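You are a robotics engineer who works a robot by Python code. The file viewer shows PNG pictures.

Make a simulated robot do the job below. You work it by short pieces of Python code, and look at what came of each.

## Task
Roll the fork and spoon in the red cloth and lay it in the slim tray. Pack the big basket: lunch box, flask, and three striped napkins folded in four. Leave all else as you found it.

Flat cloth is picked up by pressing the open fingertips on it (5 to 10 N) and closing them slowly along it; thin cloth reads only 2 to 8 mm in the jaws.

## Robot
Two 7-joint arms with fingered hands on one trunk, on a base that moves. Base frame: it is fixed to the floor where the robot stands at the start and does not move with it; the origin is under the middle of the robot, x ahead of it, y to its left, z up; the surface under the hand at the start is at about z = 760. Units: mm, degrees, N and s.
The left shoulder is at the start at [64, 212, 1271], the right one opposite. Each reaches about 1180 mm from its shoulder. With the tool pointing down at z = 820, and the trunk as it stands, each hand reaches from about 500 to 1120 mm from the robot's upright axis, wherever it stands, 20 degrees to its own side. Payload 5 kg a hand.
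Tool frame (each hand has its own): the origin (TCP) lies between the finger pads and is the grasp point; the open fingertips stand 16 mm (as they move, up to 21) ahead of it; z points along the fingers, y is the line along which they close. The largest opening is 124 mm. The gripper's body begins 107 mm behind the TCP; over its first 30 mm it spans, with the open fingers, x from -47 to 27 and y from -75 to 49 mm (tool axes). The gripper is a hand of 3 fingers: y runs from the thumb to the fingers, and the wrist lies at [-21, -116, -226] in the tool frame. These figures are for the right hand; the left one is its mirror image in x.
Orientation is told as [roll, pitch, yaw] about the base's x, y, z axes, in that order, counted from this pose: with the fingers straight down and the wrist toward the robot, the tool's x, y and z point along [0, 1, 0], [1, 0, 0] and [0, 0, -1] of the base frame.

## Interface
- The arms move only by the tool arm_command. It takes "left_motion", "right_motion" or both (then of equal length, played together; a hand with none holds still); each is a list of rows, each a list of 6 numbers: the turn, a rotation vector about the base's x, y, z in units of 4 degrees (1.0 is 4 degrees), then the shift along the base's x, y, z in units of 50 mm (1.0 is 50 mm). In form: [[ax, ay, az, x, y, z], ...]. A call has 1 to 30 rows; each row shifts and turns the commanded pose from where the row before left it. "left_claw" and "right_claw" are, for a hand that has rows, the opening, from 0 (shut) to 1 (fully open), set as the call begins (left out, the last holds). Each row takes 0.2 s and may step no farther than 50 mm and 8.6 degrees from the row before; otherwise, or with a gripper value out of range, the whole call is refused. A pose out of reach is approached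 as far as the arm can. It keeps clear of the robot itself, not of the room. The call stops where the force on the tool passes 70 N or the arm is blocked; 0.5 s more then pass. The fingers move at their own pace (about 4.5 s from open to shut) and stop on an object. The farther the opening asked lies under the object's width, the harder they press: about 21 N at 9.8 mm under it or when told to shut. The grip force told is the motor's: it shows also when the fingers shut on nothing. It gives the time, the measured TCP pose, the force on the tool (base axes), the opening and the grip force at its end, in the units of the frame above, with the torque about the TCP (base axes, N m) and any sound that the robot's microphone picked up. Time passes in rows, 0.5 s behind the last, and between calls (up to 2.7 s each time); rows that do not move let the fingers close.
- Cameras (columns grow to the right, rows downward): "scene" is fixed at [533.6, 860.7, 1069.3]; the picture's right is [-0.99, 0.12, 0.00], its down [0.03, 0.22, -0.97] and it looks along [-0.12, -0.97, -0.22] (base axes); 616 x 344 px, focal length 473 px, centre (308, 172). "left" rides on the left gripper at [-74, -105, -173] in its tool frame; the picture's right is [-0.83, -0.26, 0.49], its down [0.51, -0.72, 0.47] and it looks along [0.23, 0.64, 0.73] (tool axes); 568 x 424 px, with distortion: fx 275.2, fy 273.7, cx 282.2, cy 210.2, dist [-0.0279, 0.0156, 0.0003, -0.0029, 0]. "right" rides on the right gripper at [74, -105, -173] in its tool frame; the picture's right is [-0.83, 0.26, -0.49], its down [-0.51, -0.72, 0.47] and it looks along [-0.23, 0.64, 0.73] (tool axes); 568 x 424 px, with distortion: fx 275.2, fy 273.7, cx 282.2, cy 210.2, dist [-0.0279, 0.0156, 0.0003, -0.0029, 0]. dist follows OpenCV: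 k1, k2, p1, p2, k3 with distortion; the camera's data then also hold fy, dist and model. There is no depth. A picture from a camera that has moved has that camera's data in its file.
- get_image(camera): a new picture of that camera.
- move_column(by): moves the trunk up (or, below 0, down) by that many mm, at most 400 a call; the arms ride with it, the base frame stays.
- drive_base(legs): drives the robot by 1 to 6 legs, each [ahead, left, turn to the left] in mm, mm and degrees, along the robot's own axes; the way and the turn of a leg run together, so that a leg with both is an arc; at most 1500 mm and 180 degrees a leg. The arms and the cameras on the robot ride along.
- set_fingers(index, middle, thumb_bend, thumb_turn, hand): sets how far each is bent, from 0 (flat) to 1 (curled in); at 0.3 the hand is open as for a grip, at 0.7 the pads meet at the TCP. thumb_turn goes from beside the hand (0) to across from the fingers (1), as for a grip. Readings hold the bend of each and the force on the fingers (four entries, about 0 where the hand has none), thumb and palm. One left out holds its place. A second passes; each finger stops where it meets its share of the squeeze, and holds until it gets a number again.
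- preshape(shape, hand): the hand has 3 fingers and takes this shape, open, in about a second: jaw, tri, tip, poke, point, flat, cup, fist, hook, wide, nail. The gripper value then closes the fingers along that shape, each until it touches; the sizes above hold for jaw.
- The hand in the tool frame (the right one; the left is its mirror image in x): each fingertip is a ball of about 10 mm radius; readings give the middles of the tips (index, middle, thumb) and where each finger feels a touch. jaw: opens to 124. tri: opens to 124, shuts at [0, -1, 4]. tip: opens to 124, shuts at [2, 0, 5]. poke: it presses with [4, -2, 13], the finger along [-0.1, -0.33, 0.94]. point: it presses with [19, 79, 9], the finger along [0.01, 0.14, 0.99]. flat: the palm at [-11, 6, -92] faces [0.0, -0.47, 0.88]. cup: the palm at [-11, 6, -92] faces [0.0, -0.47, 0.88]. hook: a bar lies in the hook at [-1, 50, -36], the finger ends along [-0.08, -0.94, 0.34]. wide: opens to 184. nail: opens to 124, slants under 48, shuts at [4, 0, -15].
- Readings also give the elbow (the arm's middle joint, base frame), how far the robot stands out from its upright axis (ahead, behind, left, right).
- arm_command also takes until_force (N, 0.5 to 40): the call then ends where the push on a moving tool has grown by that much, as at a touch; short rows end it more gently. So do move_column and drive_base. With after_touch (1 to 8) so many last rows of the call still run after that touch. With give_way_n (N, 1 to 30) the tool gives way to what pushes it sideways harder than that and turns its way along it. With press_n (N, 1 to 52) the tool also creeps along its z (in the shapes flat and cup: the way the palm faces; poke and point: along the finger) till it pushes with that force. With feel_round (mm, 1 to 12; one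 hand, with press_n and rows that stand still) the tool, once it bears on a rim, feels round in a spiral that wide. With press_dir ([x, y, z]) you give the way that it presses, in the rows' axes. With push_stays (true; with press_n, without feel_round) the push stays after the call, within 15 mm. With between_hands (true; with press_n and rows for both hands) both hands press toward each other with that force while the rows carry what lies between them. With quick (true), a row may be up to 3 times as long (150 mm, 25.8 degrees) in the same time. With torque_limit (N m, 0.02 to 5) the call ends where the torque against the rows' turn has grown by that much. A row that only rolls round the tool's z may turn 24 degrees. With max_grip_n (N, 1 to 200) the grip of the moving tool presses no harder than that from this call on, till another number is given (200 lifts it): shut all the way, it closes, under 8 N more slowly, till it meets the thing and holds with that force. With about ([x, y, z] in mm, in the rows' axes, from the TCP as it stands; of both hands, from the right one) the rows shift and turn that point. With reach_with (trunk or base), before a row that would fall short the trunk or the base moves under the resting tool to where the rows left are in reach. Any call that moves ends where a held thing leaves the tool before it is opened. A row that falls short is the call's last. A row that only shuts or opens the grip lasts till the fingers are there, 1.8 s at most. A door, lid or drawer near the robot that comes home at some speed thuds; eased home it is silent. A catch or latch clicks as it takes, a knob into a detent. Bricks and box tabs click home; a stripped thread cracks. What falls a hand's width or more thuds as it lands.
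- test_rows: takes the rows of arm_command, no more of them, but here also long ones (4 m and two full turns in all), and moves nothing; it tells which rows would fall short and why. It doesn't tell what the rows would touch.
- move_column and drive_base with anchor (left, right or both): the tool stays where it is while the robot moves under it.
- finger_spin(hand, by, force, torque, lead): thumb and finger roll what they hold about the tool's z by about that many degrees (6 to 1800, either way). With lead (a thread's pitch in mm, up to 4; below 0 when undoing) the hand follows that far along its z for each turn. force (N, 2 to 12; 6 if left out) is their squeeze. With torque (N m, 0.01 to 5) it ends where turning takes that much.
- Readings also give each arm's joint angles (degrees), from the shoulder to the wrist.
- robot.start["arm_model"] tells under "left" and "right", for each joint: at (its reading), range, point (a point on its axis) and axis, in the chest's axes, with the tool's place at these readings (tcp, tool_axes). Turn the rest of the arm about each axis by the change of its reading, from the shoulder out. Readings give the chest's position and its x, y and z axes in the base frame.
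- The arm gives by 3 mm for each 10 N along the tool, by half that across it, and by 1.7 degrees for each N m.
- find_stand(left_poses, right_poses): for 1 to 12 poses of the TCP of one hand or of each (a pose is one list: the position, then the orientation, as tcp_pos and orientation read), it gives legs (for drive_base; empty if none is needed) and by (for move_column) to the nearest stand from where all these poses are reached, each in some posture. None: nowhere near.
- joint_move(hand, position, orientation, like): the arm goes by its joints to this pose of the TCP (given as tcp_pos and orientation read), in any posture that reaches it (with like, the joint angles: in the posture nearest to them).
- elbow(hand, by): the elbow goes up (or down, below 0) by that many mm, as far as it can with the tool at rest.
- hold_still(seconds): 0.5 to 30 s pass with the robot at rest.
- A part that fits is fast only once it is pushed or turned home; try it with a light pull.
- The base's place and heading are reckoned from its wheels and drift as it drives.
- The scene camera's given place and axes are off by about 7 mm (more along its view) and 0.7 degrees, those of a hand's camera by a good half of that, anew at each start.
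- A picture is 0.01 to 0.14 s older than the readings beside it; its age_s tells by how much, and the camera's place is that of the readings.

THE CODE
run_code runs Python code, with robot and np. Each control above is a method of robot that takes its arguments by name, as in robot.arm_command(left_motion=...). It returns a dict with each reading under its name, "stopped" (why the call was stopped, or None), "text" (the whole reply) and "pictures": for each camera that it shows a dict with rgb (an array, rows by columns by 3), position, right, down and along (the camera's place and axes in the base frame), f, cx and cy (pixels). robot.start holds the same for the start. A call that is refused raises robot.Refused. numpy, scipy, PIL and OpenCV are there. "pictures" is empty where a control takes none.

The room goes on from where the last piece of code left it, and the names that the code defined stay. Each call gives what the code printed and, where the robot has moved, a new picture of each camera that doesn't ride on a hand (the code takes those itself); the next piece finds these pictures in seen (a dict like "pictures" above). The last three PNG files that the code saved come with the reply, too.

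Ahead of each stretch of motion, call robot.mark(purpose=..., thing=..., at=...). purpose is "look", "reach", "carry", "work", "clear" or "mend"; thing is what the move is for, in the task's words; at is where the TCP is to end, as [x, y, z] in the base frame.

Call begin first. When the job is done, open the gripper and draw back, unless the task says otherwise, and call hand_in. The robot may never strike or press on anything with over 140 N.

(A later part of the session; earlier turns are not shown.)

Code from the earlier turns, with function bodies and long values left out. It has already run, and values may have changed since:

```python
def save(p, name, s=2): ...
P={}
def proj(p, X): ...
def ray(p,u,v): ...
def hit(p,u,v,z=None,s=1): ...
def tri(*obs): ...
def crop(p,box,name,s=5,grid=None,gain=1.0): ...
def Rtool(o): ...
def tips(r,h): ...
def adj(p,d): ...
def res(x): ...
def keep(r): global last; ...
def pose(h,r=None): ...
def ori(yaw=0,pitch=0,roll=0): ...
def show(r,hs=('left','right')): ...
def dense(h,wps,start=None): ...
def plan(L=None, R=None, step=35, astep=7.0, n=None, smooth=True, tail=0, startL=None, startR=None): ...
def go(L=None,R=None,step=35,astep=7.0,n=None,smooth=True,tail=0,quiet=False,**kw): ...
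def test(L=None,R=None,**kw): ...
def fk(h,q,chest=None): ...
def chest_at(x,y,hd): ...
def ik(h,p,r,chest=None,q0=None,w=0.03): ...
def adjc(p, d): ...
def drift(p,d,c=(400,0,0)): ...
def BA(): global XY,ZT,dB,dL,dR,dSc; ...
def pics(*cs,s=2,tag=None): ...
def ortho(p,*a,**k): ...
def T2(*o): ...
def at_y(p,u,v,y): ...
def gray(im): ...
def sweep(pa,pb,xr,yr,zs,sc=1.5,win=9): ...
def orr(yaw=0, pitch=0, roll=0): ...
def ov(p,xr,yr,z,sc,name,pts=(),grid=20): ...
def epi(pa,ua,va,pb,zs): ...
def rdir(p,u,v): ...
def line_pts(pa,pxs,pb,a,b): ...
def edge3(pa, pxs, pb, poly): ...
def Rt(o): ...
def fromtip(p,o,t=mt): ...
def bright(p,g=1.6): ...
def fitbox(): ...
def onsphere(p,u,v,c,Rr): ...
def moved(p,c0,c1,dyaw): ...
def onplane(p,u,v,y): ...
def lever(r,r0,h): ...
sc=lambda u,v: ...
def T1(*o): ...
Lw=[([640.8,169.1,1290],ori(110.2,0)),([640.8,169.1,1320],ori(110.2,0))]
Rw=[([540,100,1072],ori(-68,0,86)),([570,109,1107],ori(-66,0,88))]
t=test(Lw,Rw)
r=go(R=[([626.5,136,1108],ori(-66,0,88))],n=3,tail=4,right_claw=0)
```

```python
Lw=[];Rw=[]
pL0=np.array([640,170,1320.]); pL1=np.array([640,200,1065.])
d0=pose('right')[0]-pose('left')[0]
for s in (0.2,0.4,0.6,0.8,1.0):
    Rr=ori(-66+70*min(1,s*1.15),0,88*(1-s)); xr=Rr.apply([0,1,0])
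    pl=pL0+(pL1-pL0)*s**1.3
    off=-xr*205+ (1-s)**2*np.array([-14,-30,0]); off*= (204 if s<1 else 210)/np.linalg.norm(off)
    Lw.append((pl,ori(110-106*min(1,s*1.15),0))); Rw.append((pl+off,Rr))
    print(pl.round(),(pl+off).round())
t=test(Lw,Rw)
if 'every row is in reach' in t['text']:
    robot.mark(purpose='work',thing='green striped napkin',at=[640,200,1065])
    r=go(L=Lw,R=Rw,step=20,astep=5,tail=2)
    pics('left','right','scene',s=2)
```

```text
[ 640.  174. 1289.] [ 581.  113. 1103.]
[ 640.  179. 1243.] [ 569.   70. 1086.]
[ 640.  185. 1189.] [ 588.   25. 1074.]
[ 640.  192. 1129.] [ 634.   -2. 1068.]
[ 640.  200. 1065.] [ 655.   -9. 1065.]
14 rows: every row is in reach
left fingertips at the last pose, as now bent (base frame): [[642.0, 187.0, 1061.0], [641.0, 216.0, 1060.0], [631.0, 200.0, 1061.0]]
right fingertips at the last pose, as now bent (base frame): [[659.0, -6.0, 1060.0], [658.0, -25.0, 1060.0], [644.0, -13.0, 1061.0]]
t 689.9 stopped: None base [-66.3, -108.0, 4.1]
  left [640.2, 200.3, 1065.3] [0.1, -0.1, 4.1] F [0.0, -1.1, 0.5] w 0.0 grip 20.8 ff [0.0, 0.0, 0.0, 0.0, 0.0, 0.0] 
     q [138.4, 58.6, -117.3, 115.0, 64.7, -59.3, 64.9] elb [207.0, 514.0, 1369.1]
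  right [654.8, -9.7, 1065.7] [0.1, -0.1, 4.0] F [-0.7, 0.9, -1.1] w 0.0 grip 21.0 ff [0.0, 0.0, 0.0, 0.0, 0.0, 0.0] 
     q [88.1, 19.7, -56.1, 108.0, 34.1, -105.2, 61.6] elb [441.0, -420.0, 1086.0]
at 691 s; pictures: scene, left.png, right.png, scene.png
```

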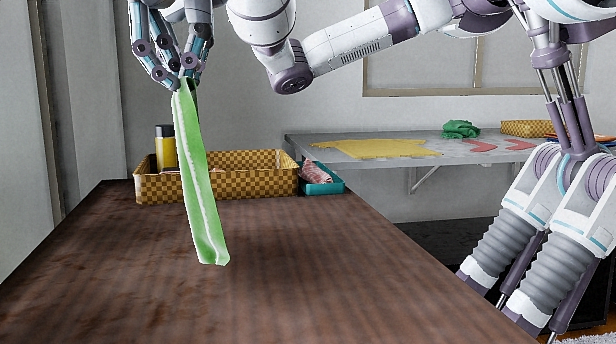

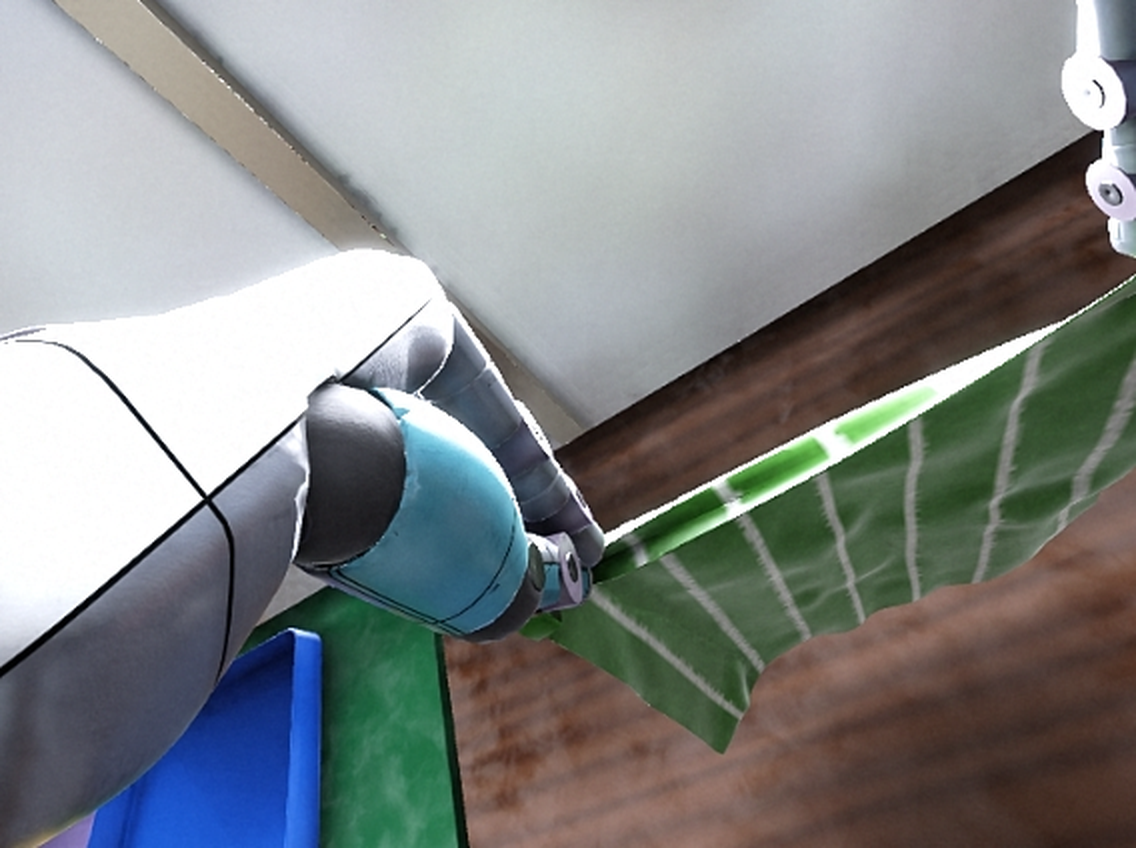

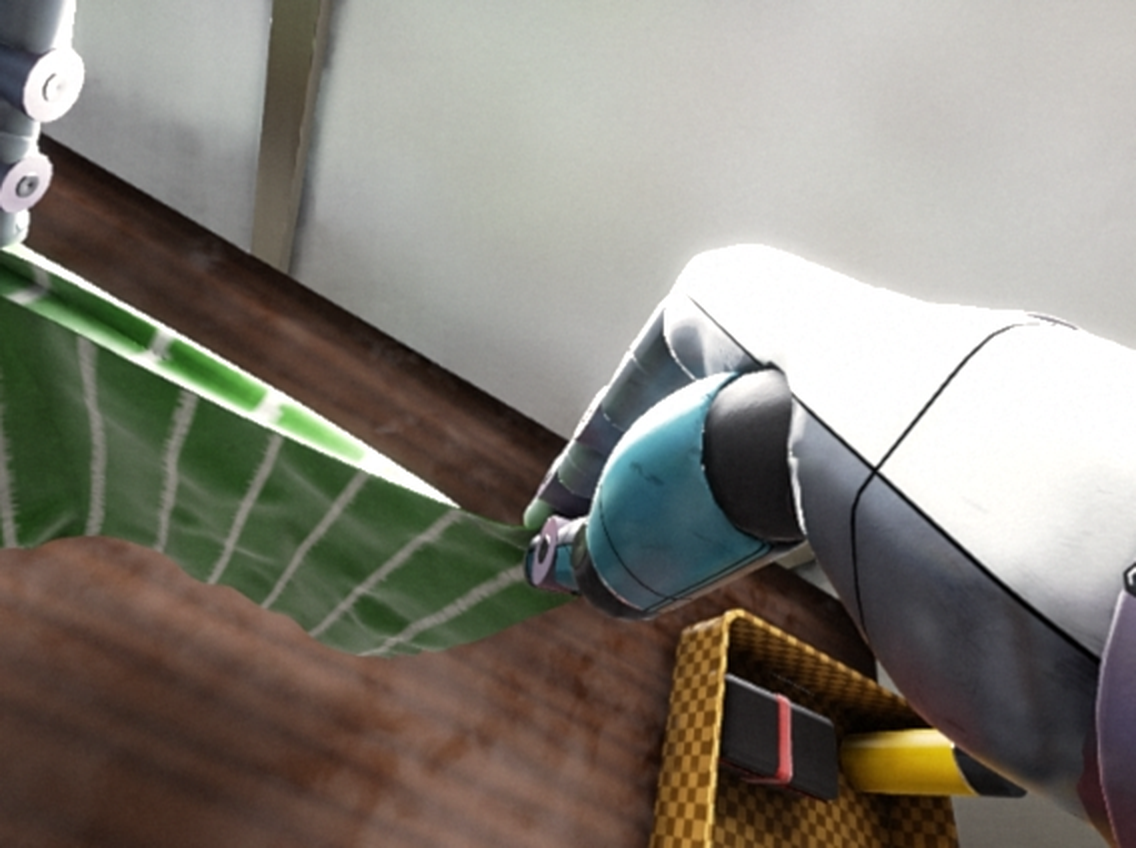

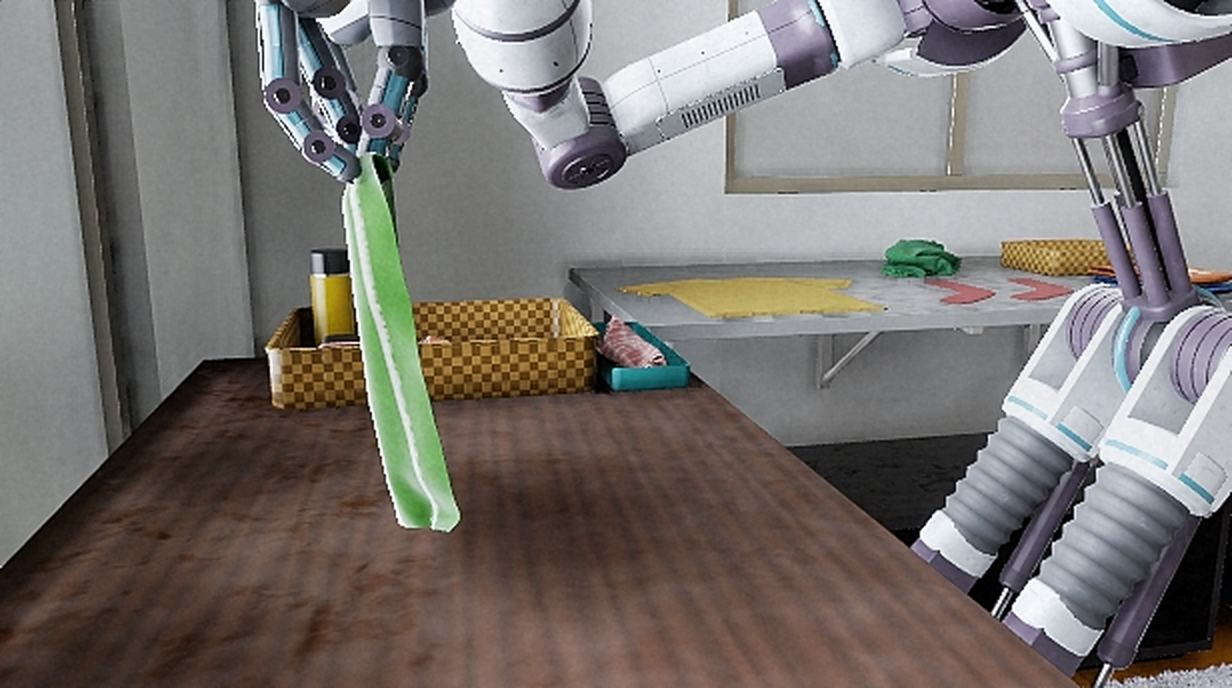

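```python
pics('left','right','scene',s=2)
```

```text
at 695 s; pictures: left.png, right.png, scene.png
```

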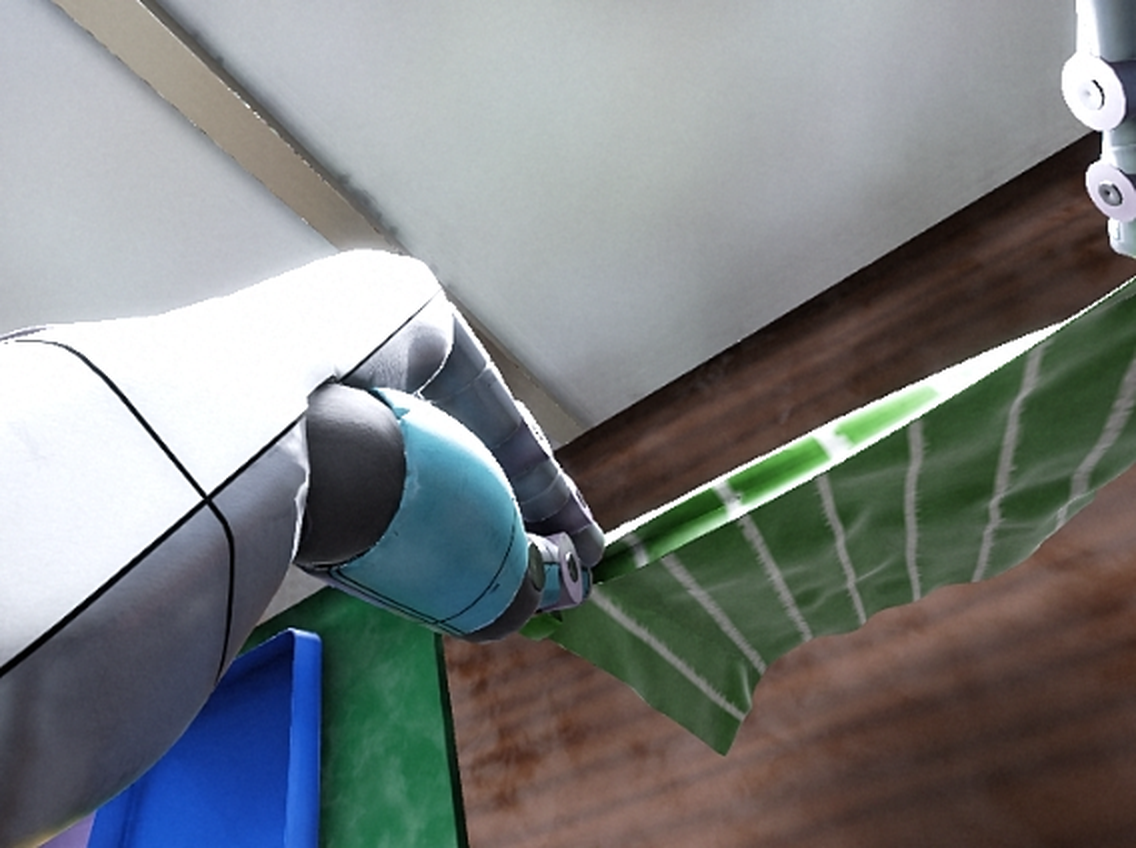

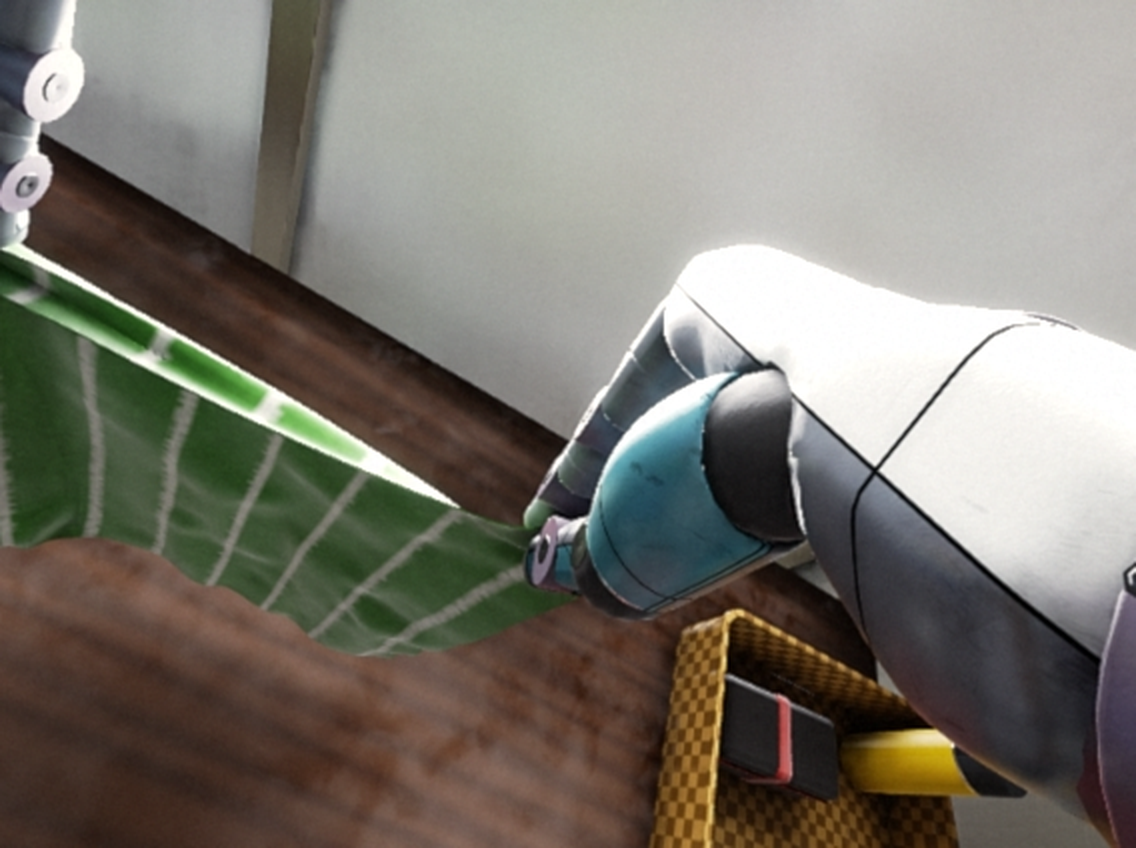

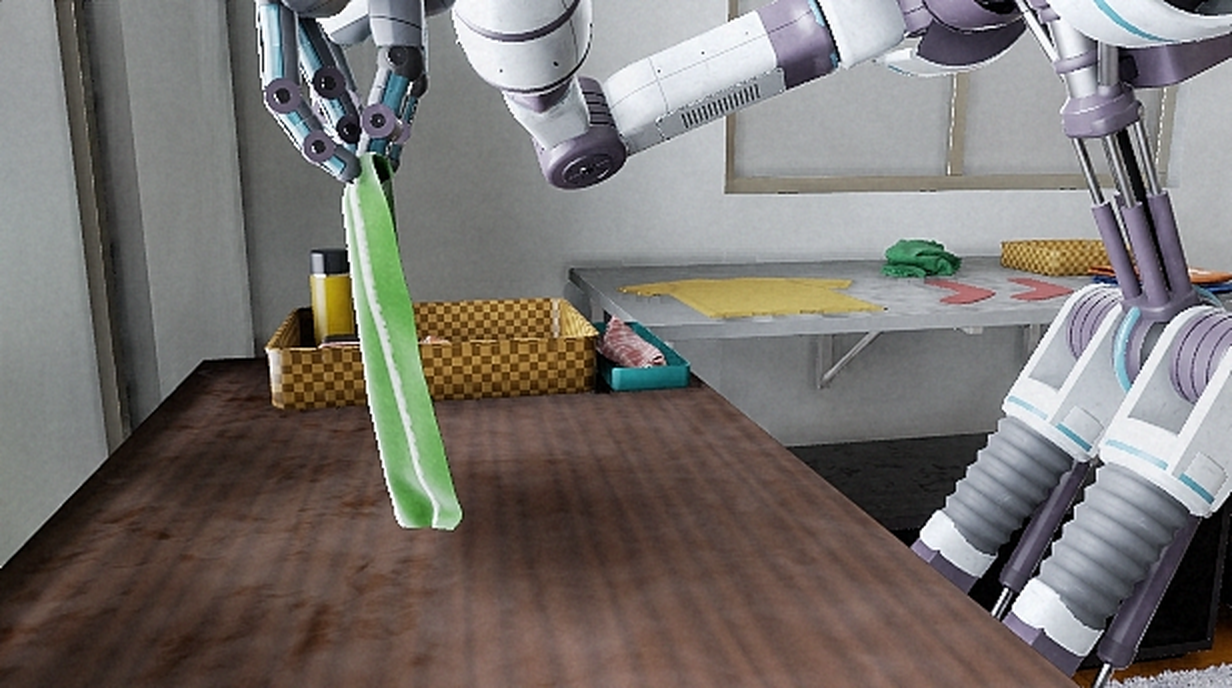

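```python
for a,b in zip([(741,718),(763,671),(808,639),(862,623),(917,599),(977,582),(1058,530)],[(10,546),(92,535),(159,551),(211,584),(263,608),(313,637),(365,655)]):
    print(T2((P['left'],*a),(P['right'],*b)))
print(T2((P['left'],725,755),(P['scene'],452,528)))
```

```text
(array([595.8, 211.2, 826.9]), array([2.4, 2.4]))
(array([619.5, 187.1, 822.5]), array([3.3, 3.3]))
(array([627.9, 150.9, 828.1]), array([3.4, 3.4]))
(array([628.7, 116.1, 813.9]), array([3.2, 3.2]))
(array([629.6,  79.8, 821.4]), array([2.9, 2.9]))
(array([631. ,  42.1, 806.3]), array([3.7, 3.7]))
(array([620.7,  14. , 894.2]), array([0.3, 0.3]))
(array([582.2, 233.8, 811.4]), array([4.6, 4.6]))
at 695 s; pictures: none, as the robot has not moved
```

```python
e1=np.array([np.cos(np.radians(4)),np.sin(np.radians(4)),0]); e2=np.array([-e1[1],e1[0],0])
gL=np.array([640,200,0.]); gR=np.array([654.7,-9.5,0.])
path=[(10,1040,0),(-8,1008,-2),(-78,945,-6),(-150,878,-8)]
robot.mark(purpose='work',thing='green striped napkin',at=list((gL-150*e1+[0,0,874]).round()))
r=go(L=[(gL+a*e1+[0,0,z-4],ori(4,p)) for a,z,p in path],R=[(gR+a*e1+[0,0,z+4],ori(4,p)) for a,z,p in path],step=16,astep=4)
pics('left','right','scene',s=0)
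ov(P['right'],(440,720),(-100,280),764,2.6,'a.png')
ov(P['left'],(440,720),(-100,280),764,2.6,'b.png')
crop(P['scene'],(160,170,320,320),'c.png',6,10,1.2)
```

```text
t 698.7 stopped: None base [-66.3, -108.0, 4.1]
  left [490.0, 188.8, 874.3] [-0.3, -7.7, 3.9] F [0.4, -1.5, 0.7] w 0.0 grip 21.4 ff [0.0, 0.1, 0.0, 0.1, 0.0, 0.0] 
     q [115.6, 69.6, -121.5, 134.6, 18.9, -59.9, 91.3] elb [140.9, 554.9, 1256.1]
  right [505.5, -20.5, 882.1] [0.1, -8.0, 4.1] F [-0.7, 1.0, -0.8] w 0.0 grip 21.0 ff [0.1, 0.1, 0.0, 0.0, 0.0, 0.0] 
     q [70.5, 26.9, -72.1, 126.9, 9.1, -101.4, 75.9] elb [348.9, -480.1, 972.0]
at 699 s; pictures: scene, a.png, b.png, c.png
```

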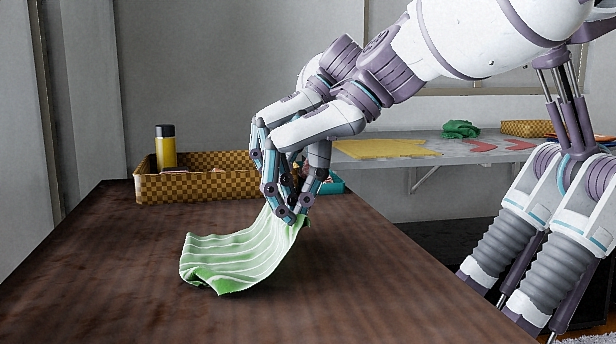

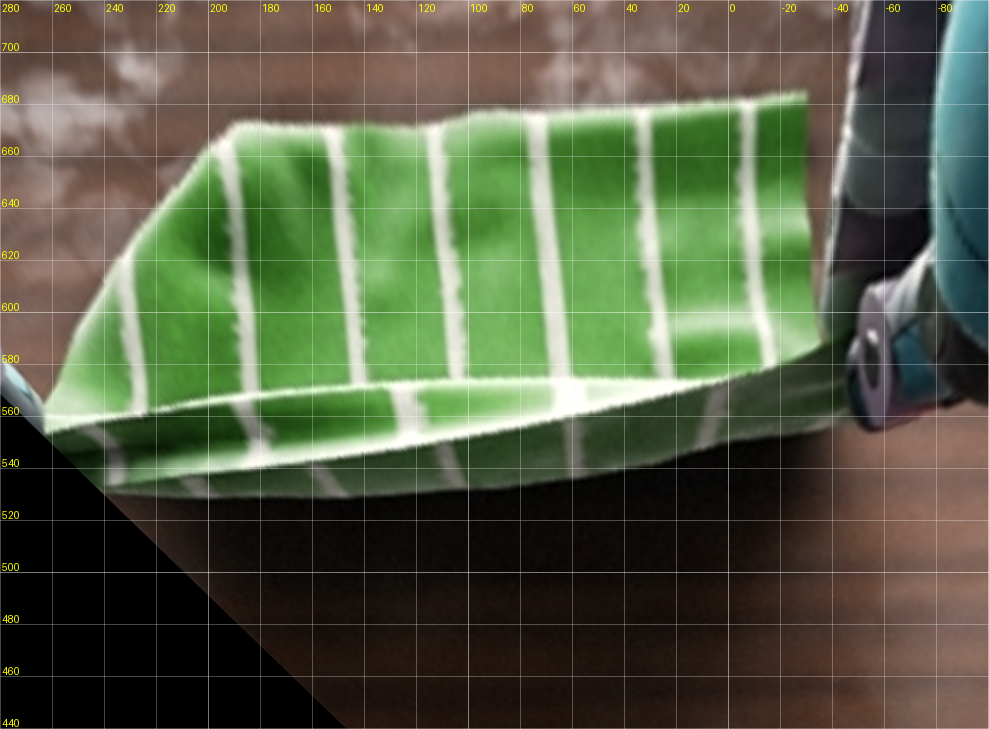

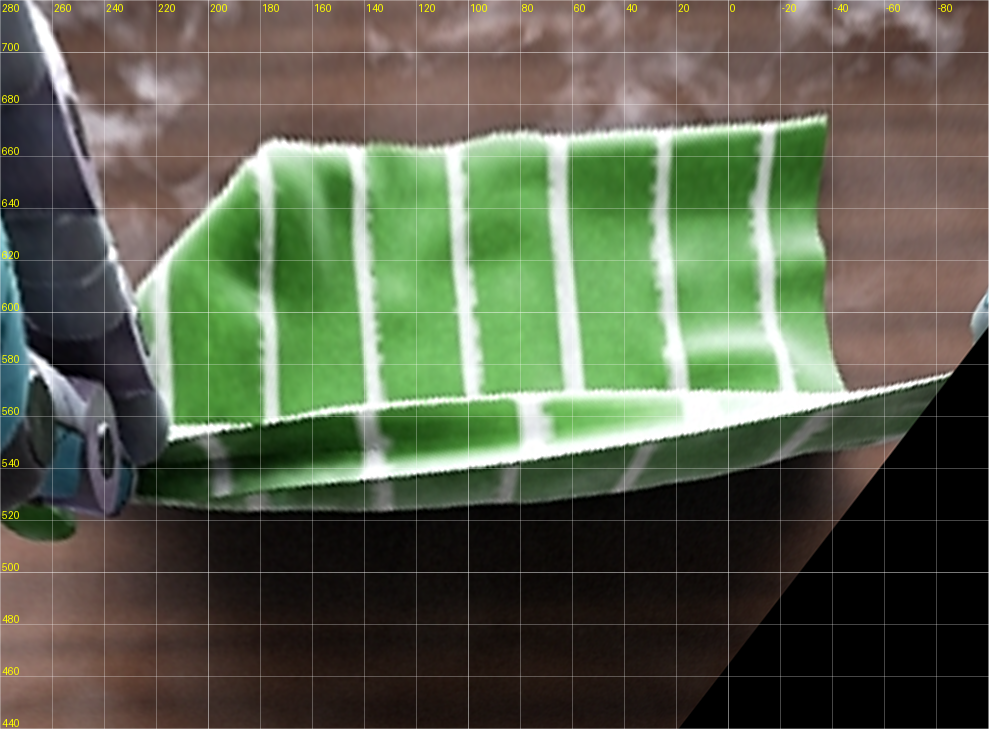

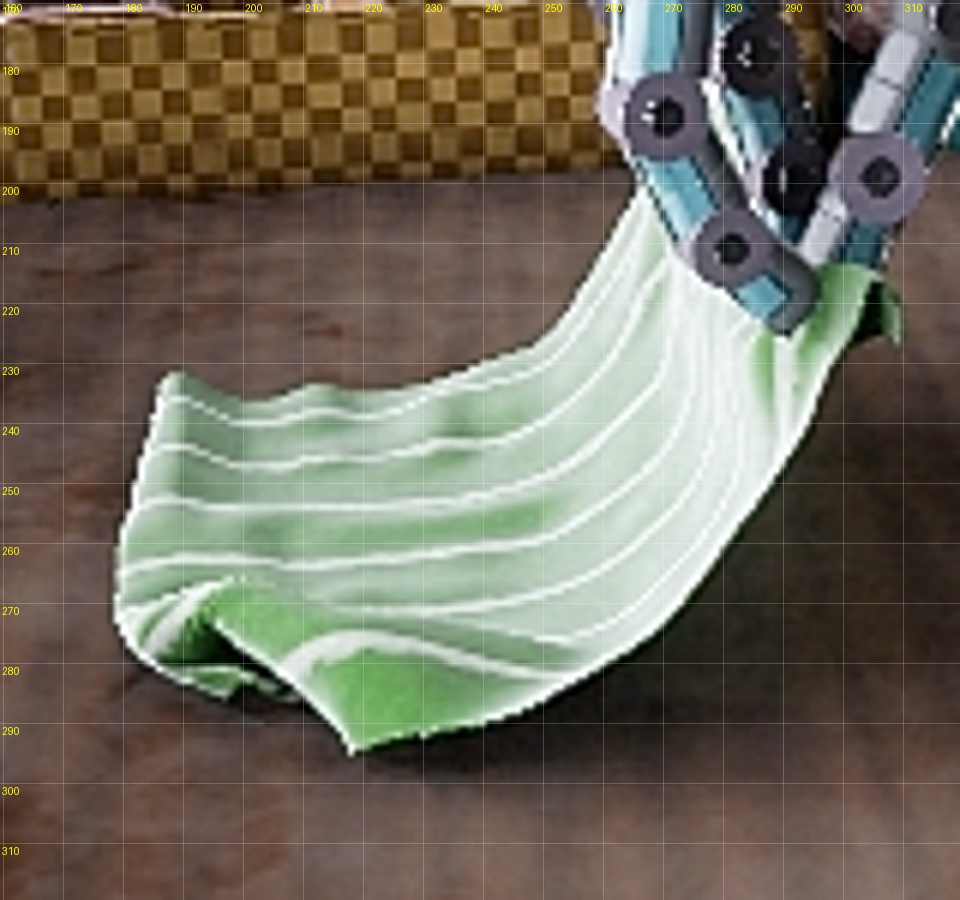

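```python
path=[(-70,965,-4),(40,1045,0),(150,1055,0)]
Lw=[(gL+a*e1+[0,0,z-4],ori(4,p)) for a,z,p in path]; Rw=[(gR+a*e1+[0,0,z+4],ori(4,p)) for a,z,p in path]
t=test(Lw,Rw)
if 'every row is in reach' in t['text']:
    robot.mark(purpose='mend',thing='green striped napkin',at=list(Lw[-1][0].round()))
    r=go(L=Lw,R=Rw,step=22,astep=4,tail=2)
    pics('left','right','scene',s=2)
```

```text
8 rows: every row is in reach
left fingertips at the last pose, as now bent (base frame): [[787.0, 204.0, 1049.0], [792.0, 227.0, 1045.0], [779.0, 216.0, 1047.0]]
right fingertips at the last pose, as now bent (base frame): [[808.0, 5.0, 1054.0], [807.0, -14.0, 1055.0], [793.0, -2.0, 1055.0]]
t 705.7 stopped: None base [-66.3, -108.0, 4.1]
  left [789.9, 210.3, 1050.5] [0.2, -0.5, 3.8] F [0.3, -1.3, 0.6] w 0.0 grip 21.3 ff [0.0, 0.0, 0.0, 0.1, 0.0, 0.0] 
     q [129.5, 46.2, -112.1, 89.7, 71.1, -52.8, 52.5] elb [298.9, 451.1, 1350.9]
  right [804.2, 1.8, 1057.8] [-0.2, 0.0, 3.9] F [-0.8, 0.4, -0.5] w 0.0 grip 20.7 ff [0.1, 0.1, 0.1, 0.0, 0.0, 0.0] 
     q [93.4, 14.0, -56.2, 82.3, 33.5, -91.2, 50.3] elb [463.2, -371.1, 1122.0]
at 707 s; pictures: scene, left.png, right.png, scene.png
```

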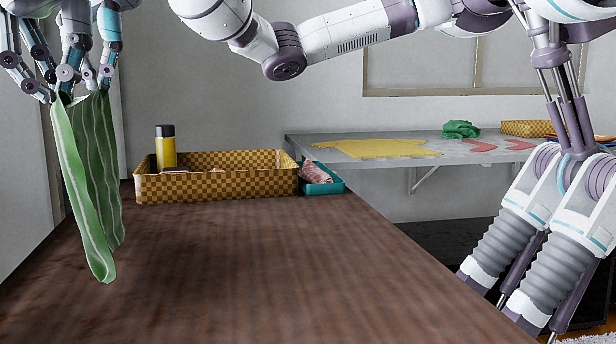

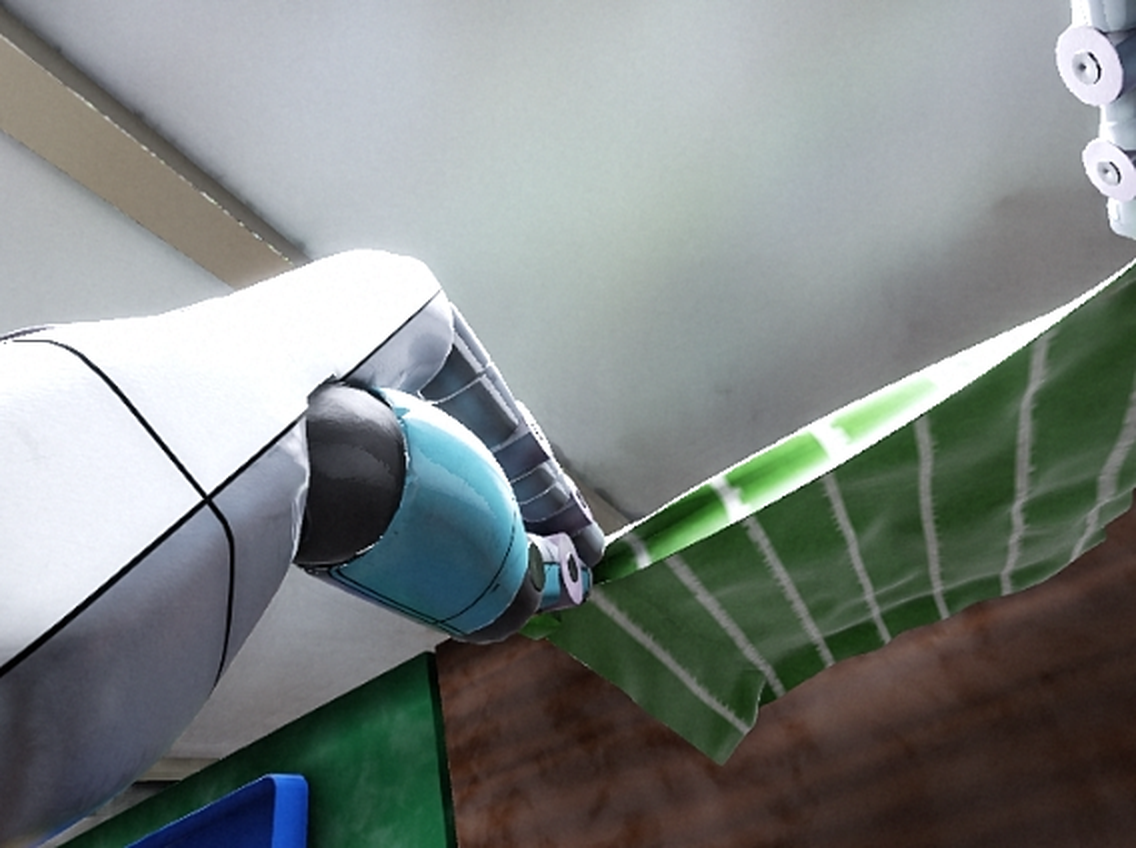

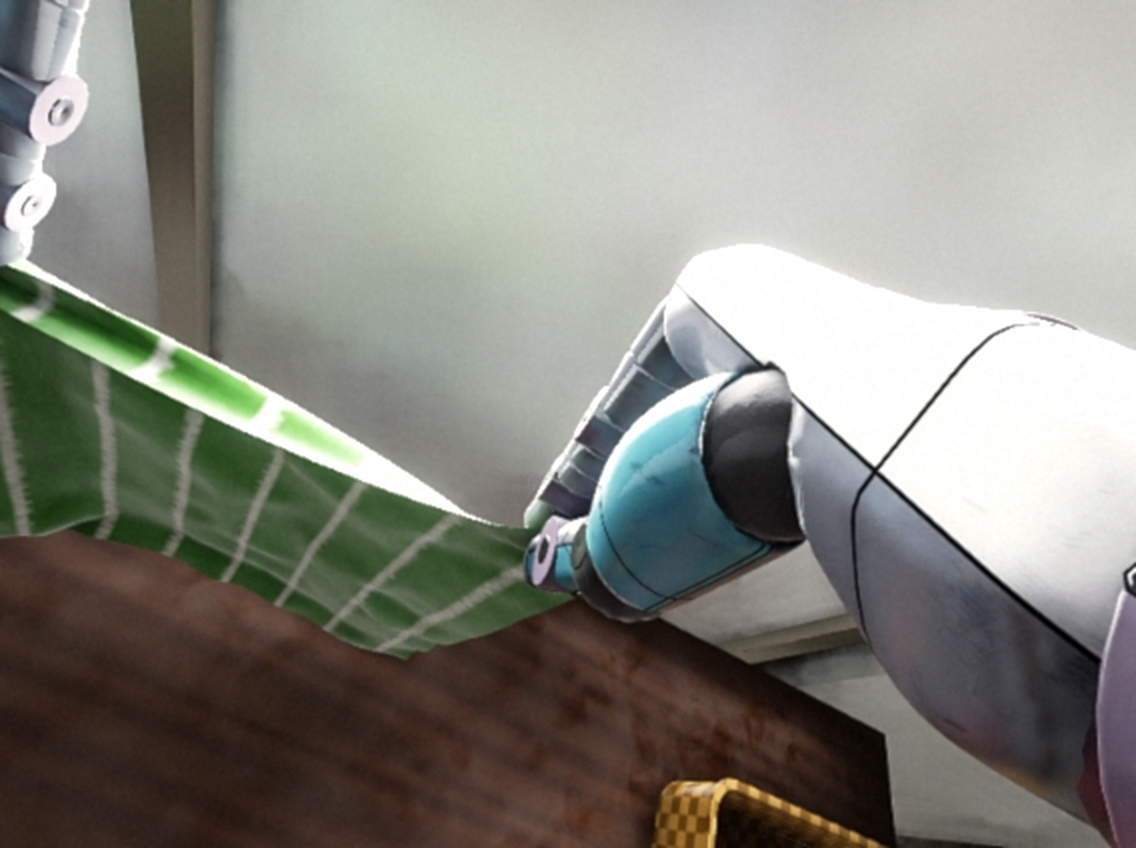

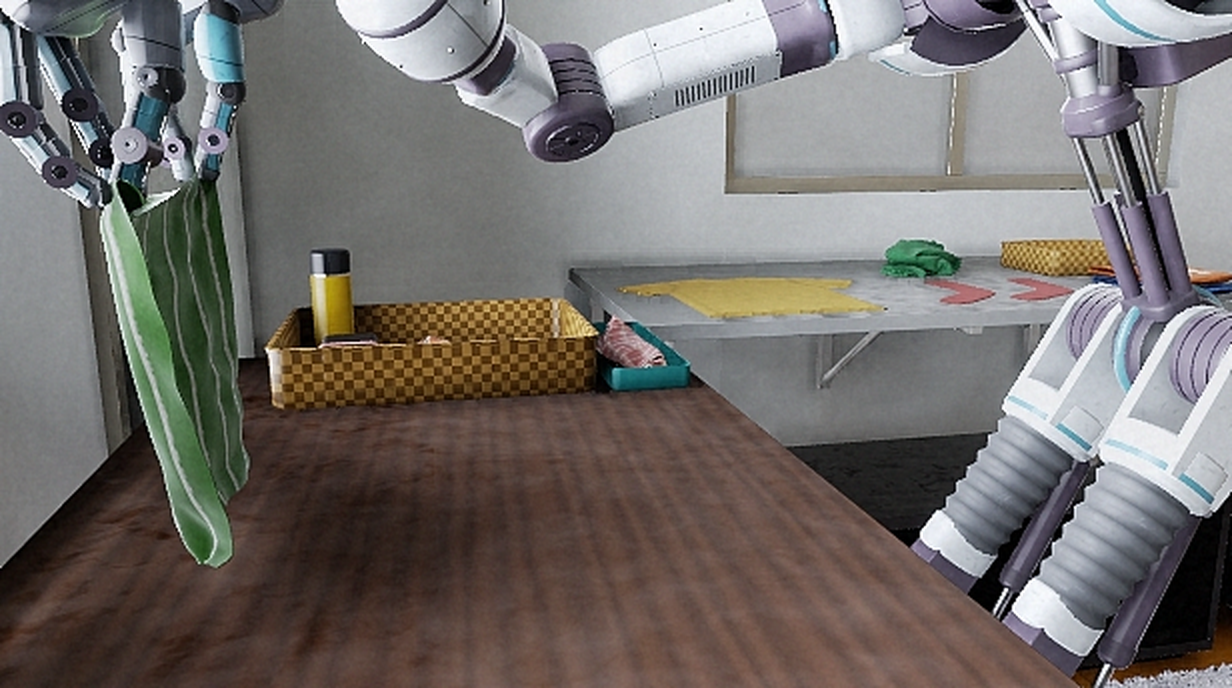

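```python
path=[(122,1018,-1),(40,1003,-4),(-45,965,-8),(-110,918,-10)]
Lw=[(gL+a*e1+[0,0,z-4],ori(4,p)) for a,z,p in path]; Rw=[(gR+a*e1+[0,0,z+4],ori(4,p)) for a,z,p in path]
robot.mark(purpose='work',thing='green striped napkin',at=list(Lw[-1][0].round()))
r=go(L=Lw,R=Rw,step=18,astep=4)
pics('left','right','scene',s=0)
ov(P['right'],(480,780),(-100,280),764,2.6,'a.png')
ov(P['left'],(480,780),(-100,280),764,2.6,'b.png')
crop(P['scene'],(120,150,300,320),'c.png',5,10,1.2)
```

```text
t 710.6 stopped: None base [-66.3, -108.0, 4.1]
  left [530.4, 192.1, 913.9] [-0.2, -9.6, 4.1] F [0.5, -1.6, 0.6] w 0.0 grip 21.2 ff [0.1, 0.0, 0.0, 0.1, 0.0, 0.0] 
     q [118.8, 68.6, -118.5, 132.3, 24.1, -59.5, 88.0] elb [150.1, 551.8, 1269.1]
  right [545.4, -17.4, 922.5] [0.0, -9.9, 4.0] F [-0.6, 0.7, -1.3] w 0.0 grip 21.0 ff [0.0, 0.0, 0.0, 0.0, 0.0, 0.1] 
     q [73.4, 25.8, -68.4, 124.8, 11.4, -101.3, 72.7] elb [368.1, -470.0, 989.1]
at 711 s; pictures: scene, a.png, b.png, c.png
```

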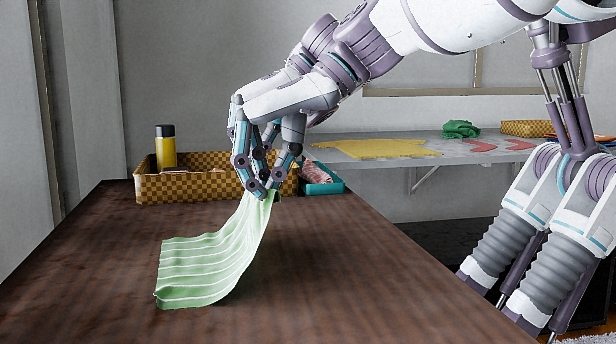

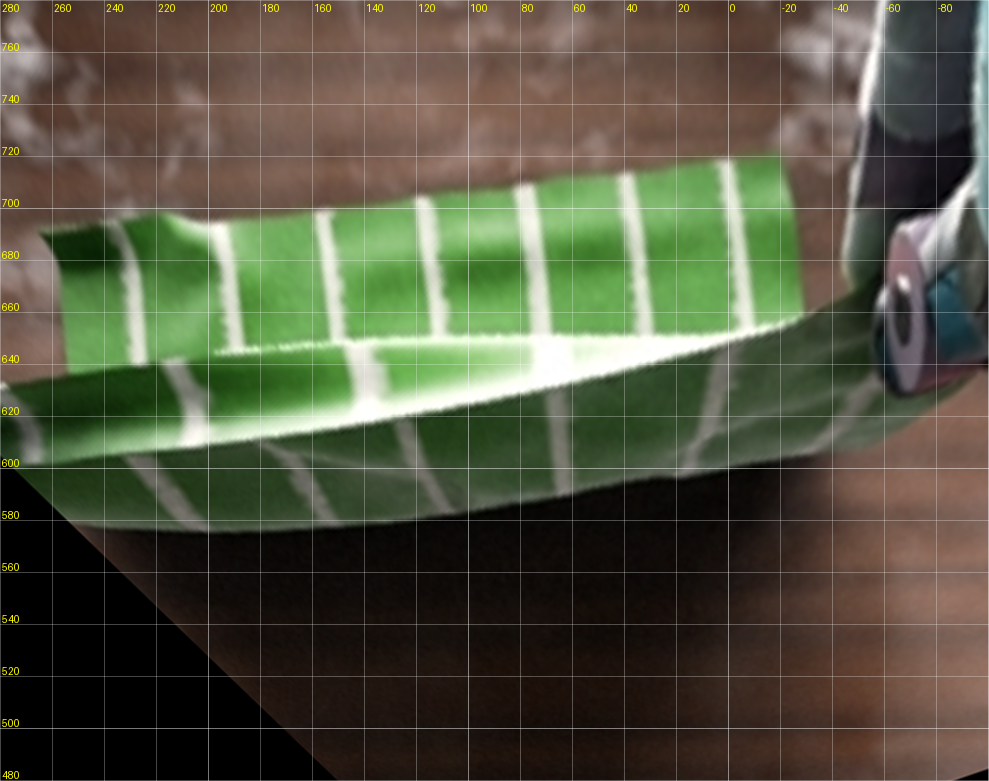

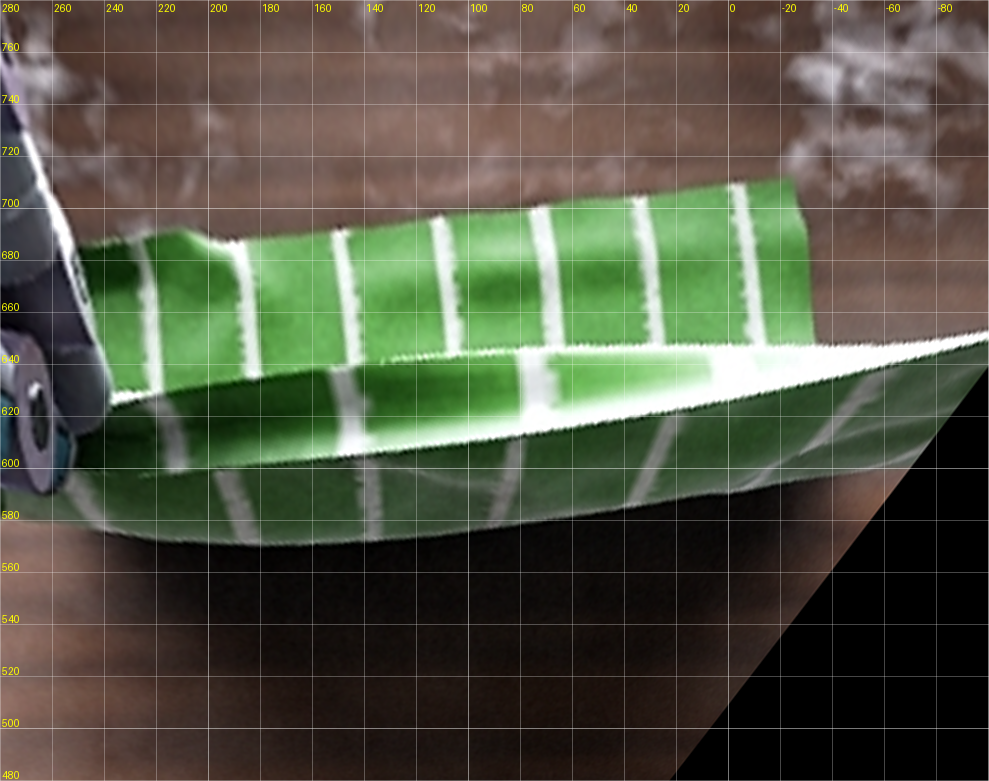

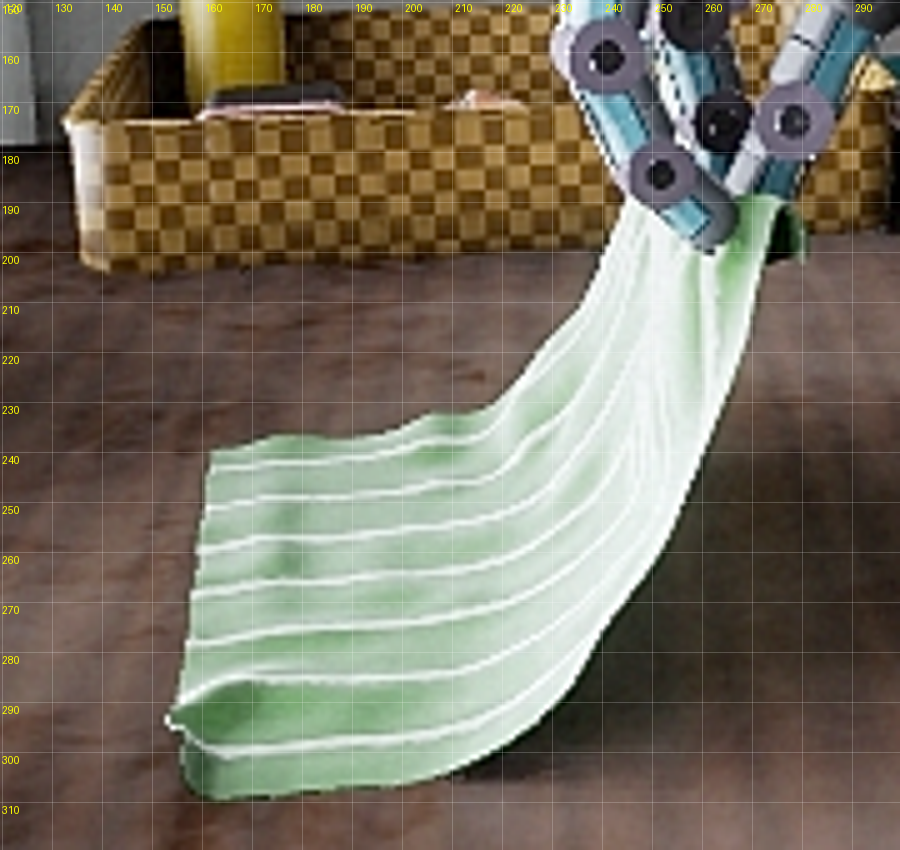

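```python
Lw=[([525,191.5,872],ori(5,-6)),([568,196,868],ori(5,4)),([615,200,845],ori(5,14)),([645,203,812],ori(5,22)),([658,204,790],ori(5,26))]
Rw=[([552,-16.5,884],ori(5,-6)),([603,-11.5,882],ori(5,4)),([652,-7,855],ori(5,14)),([687,-3,817],ori(5,22)),([701,-1.5,790],ori(5,26))]
robot.mark(purpose='work',thing='green striped napkin',at=[658,204,790])
r=go(L=Lw,R=Rw,step=14,astep=4)
pics('left','right','scene',s=0)
ov(P['right'],(500,780),(-100,280),766,2.6,'a.png')
ov(P['left'],(500,780),(-100,280),766,2.6,'b.png')
crop(P['scene'],(120,190,280,320),'c.png',6,10,1.2)
```

```text
t 715.1 stopped: None base [-66.3, -108.0, 4.1]
  left [658.4, 204.6, 790.3] [0.5, 25.7, 5.0] F [0.2, -1.4, 0.8] w 0.0 grip 20.6 ff [0.0, 0.0, 0.0, 0.1, 0.0, 0.0] 
     q [114.8, 43.3, -119.3, 86.6, 82.2, -53.5, 48.6] elb [324.1, 436.1, 1256.1]
  right [701.0, -2.1, 790.1] [0.0, 26.0, 5.1] F [-0.5, 0.7, -1.0] w 0.0 grip 21.1 ff [0.0, 0.0, 0.1, 0.0, 0.1, 0.0] 
     q [79.5, 12.6, -60.8, 73.2, 43.2, -89.4, 48.0] elb [413.0, -362.1, 1013.9]
at 715 s; pictures: scene, a.png, b.png, c.png
```

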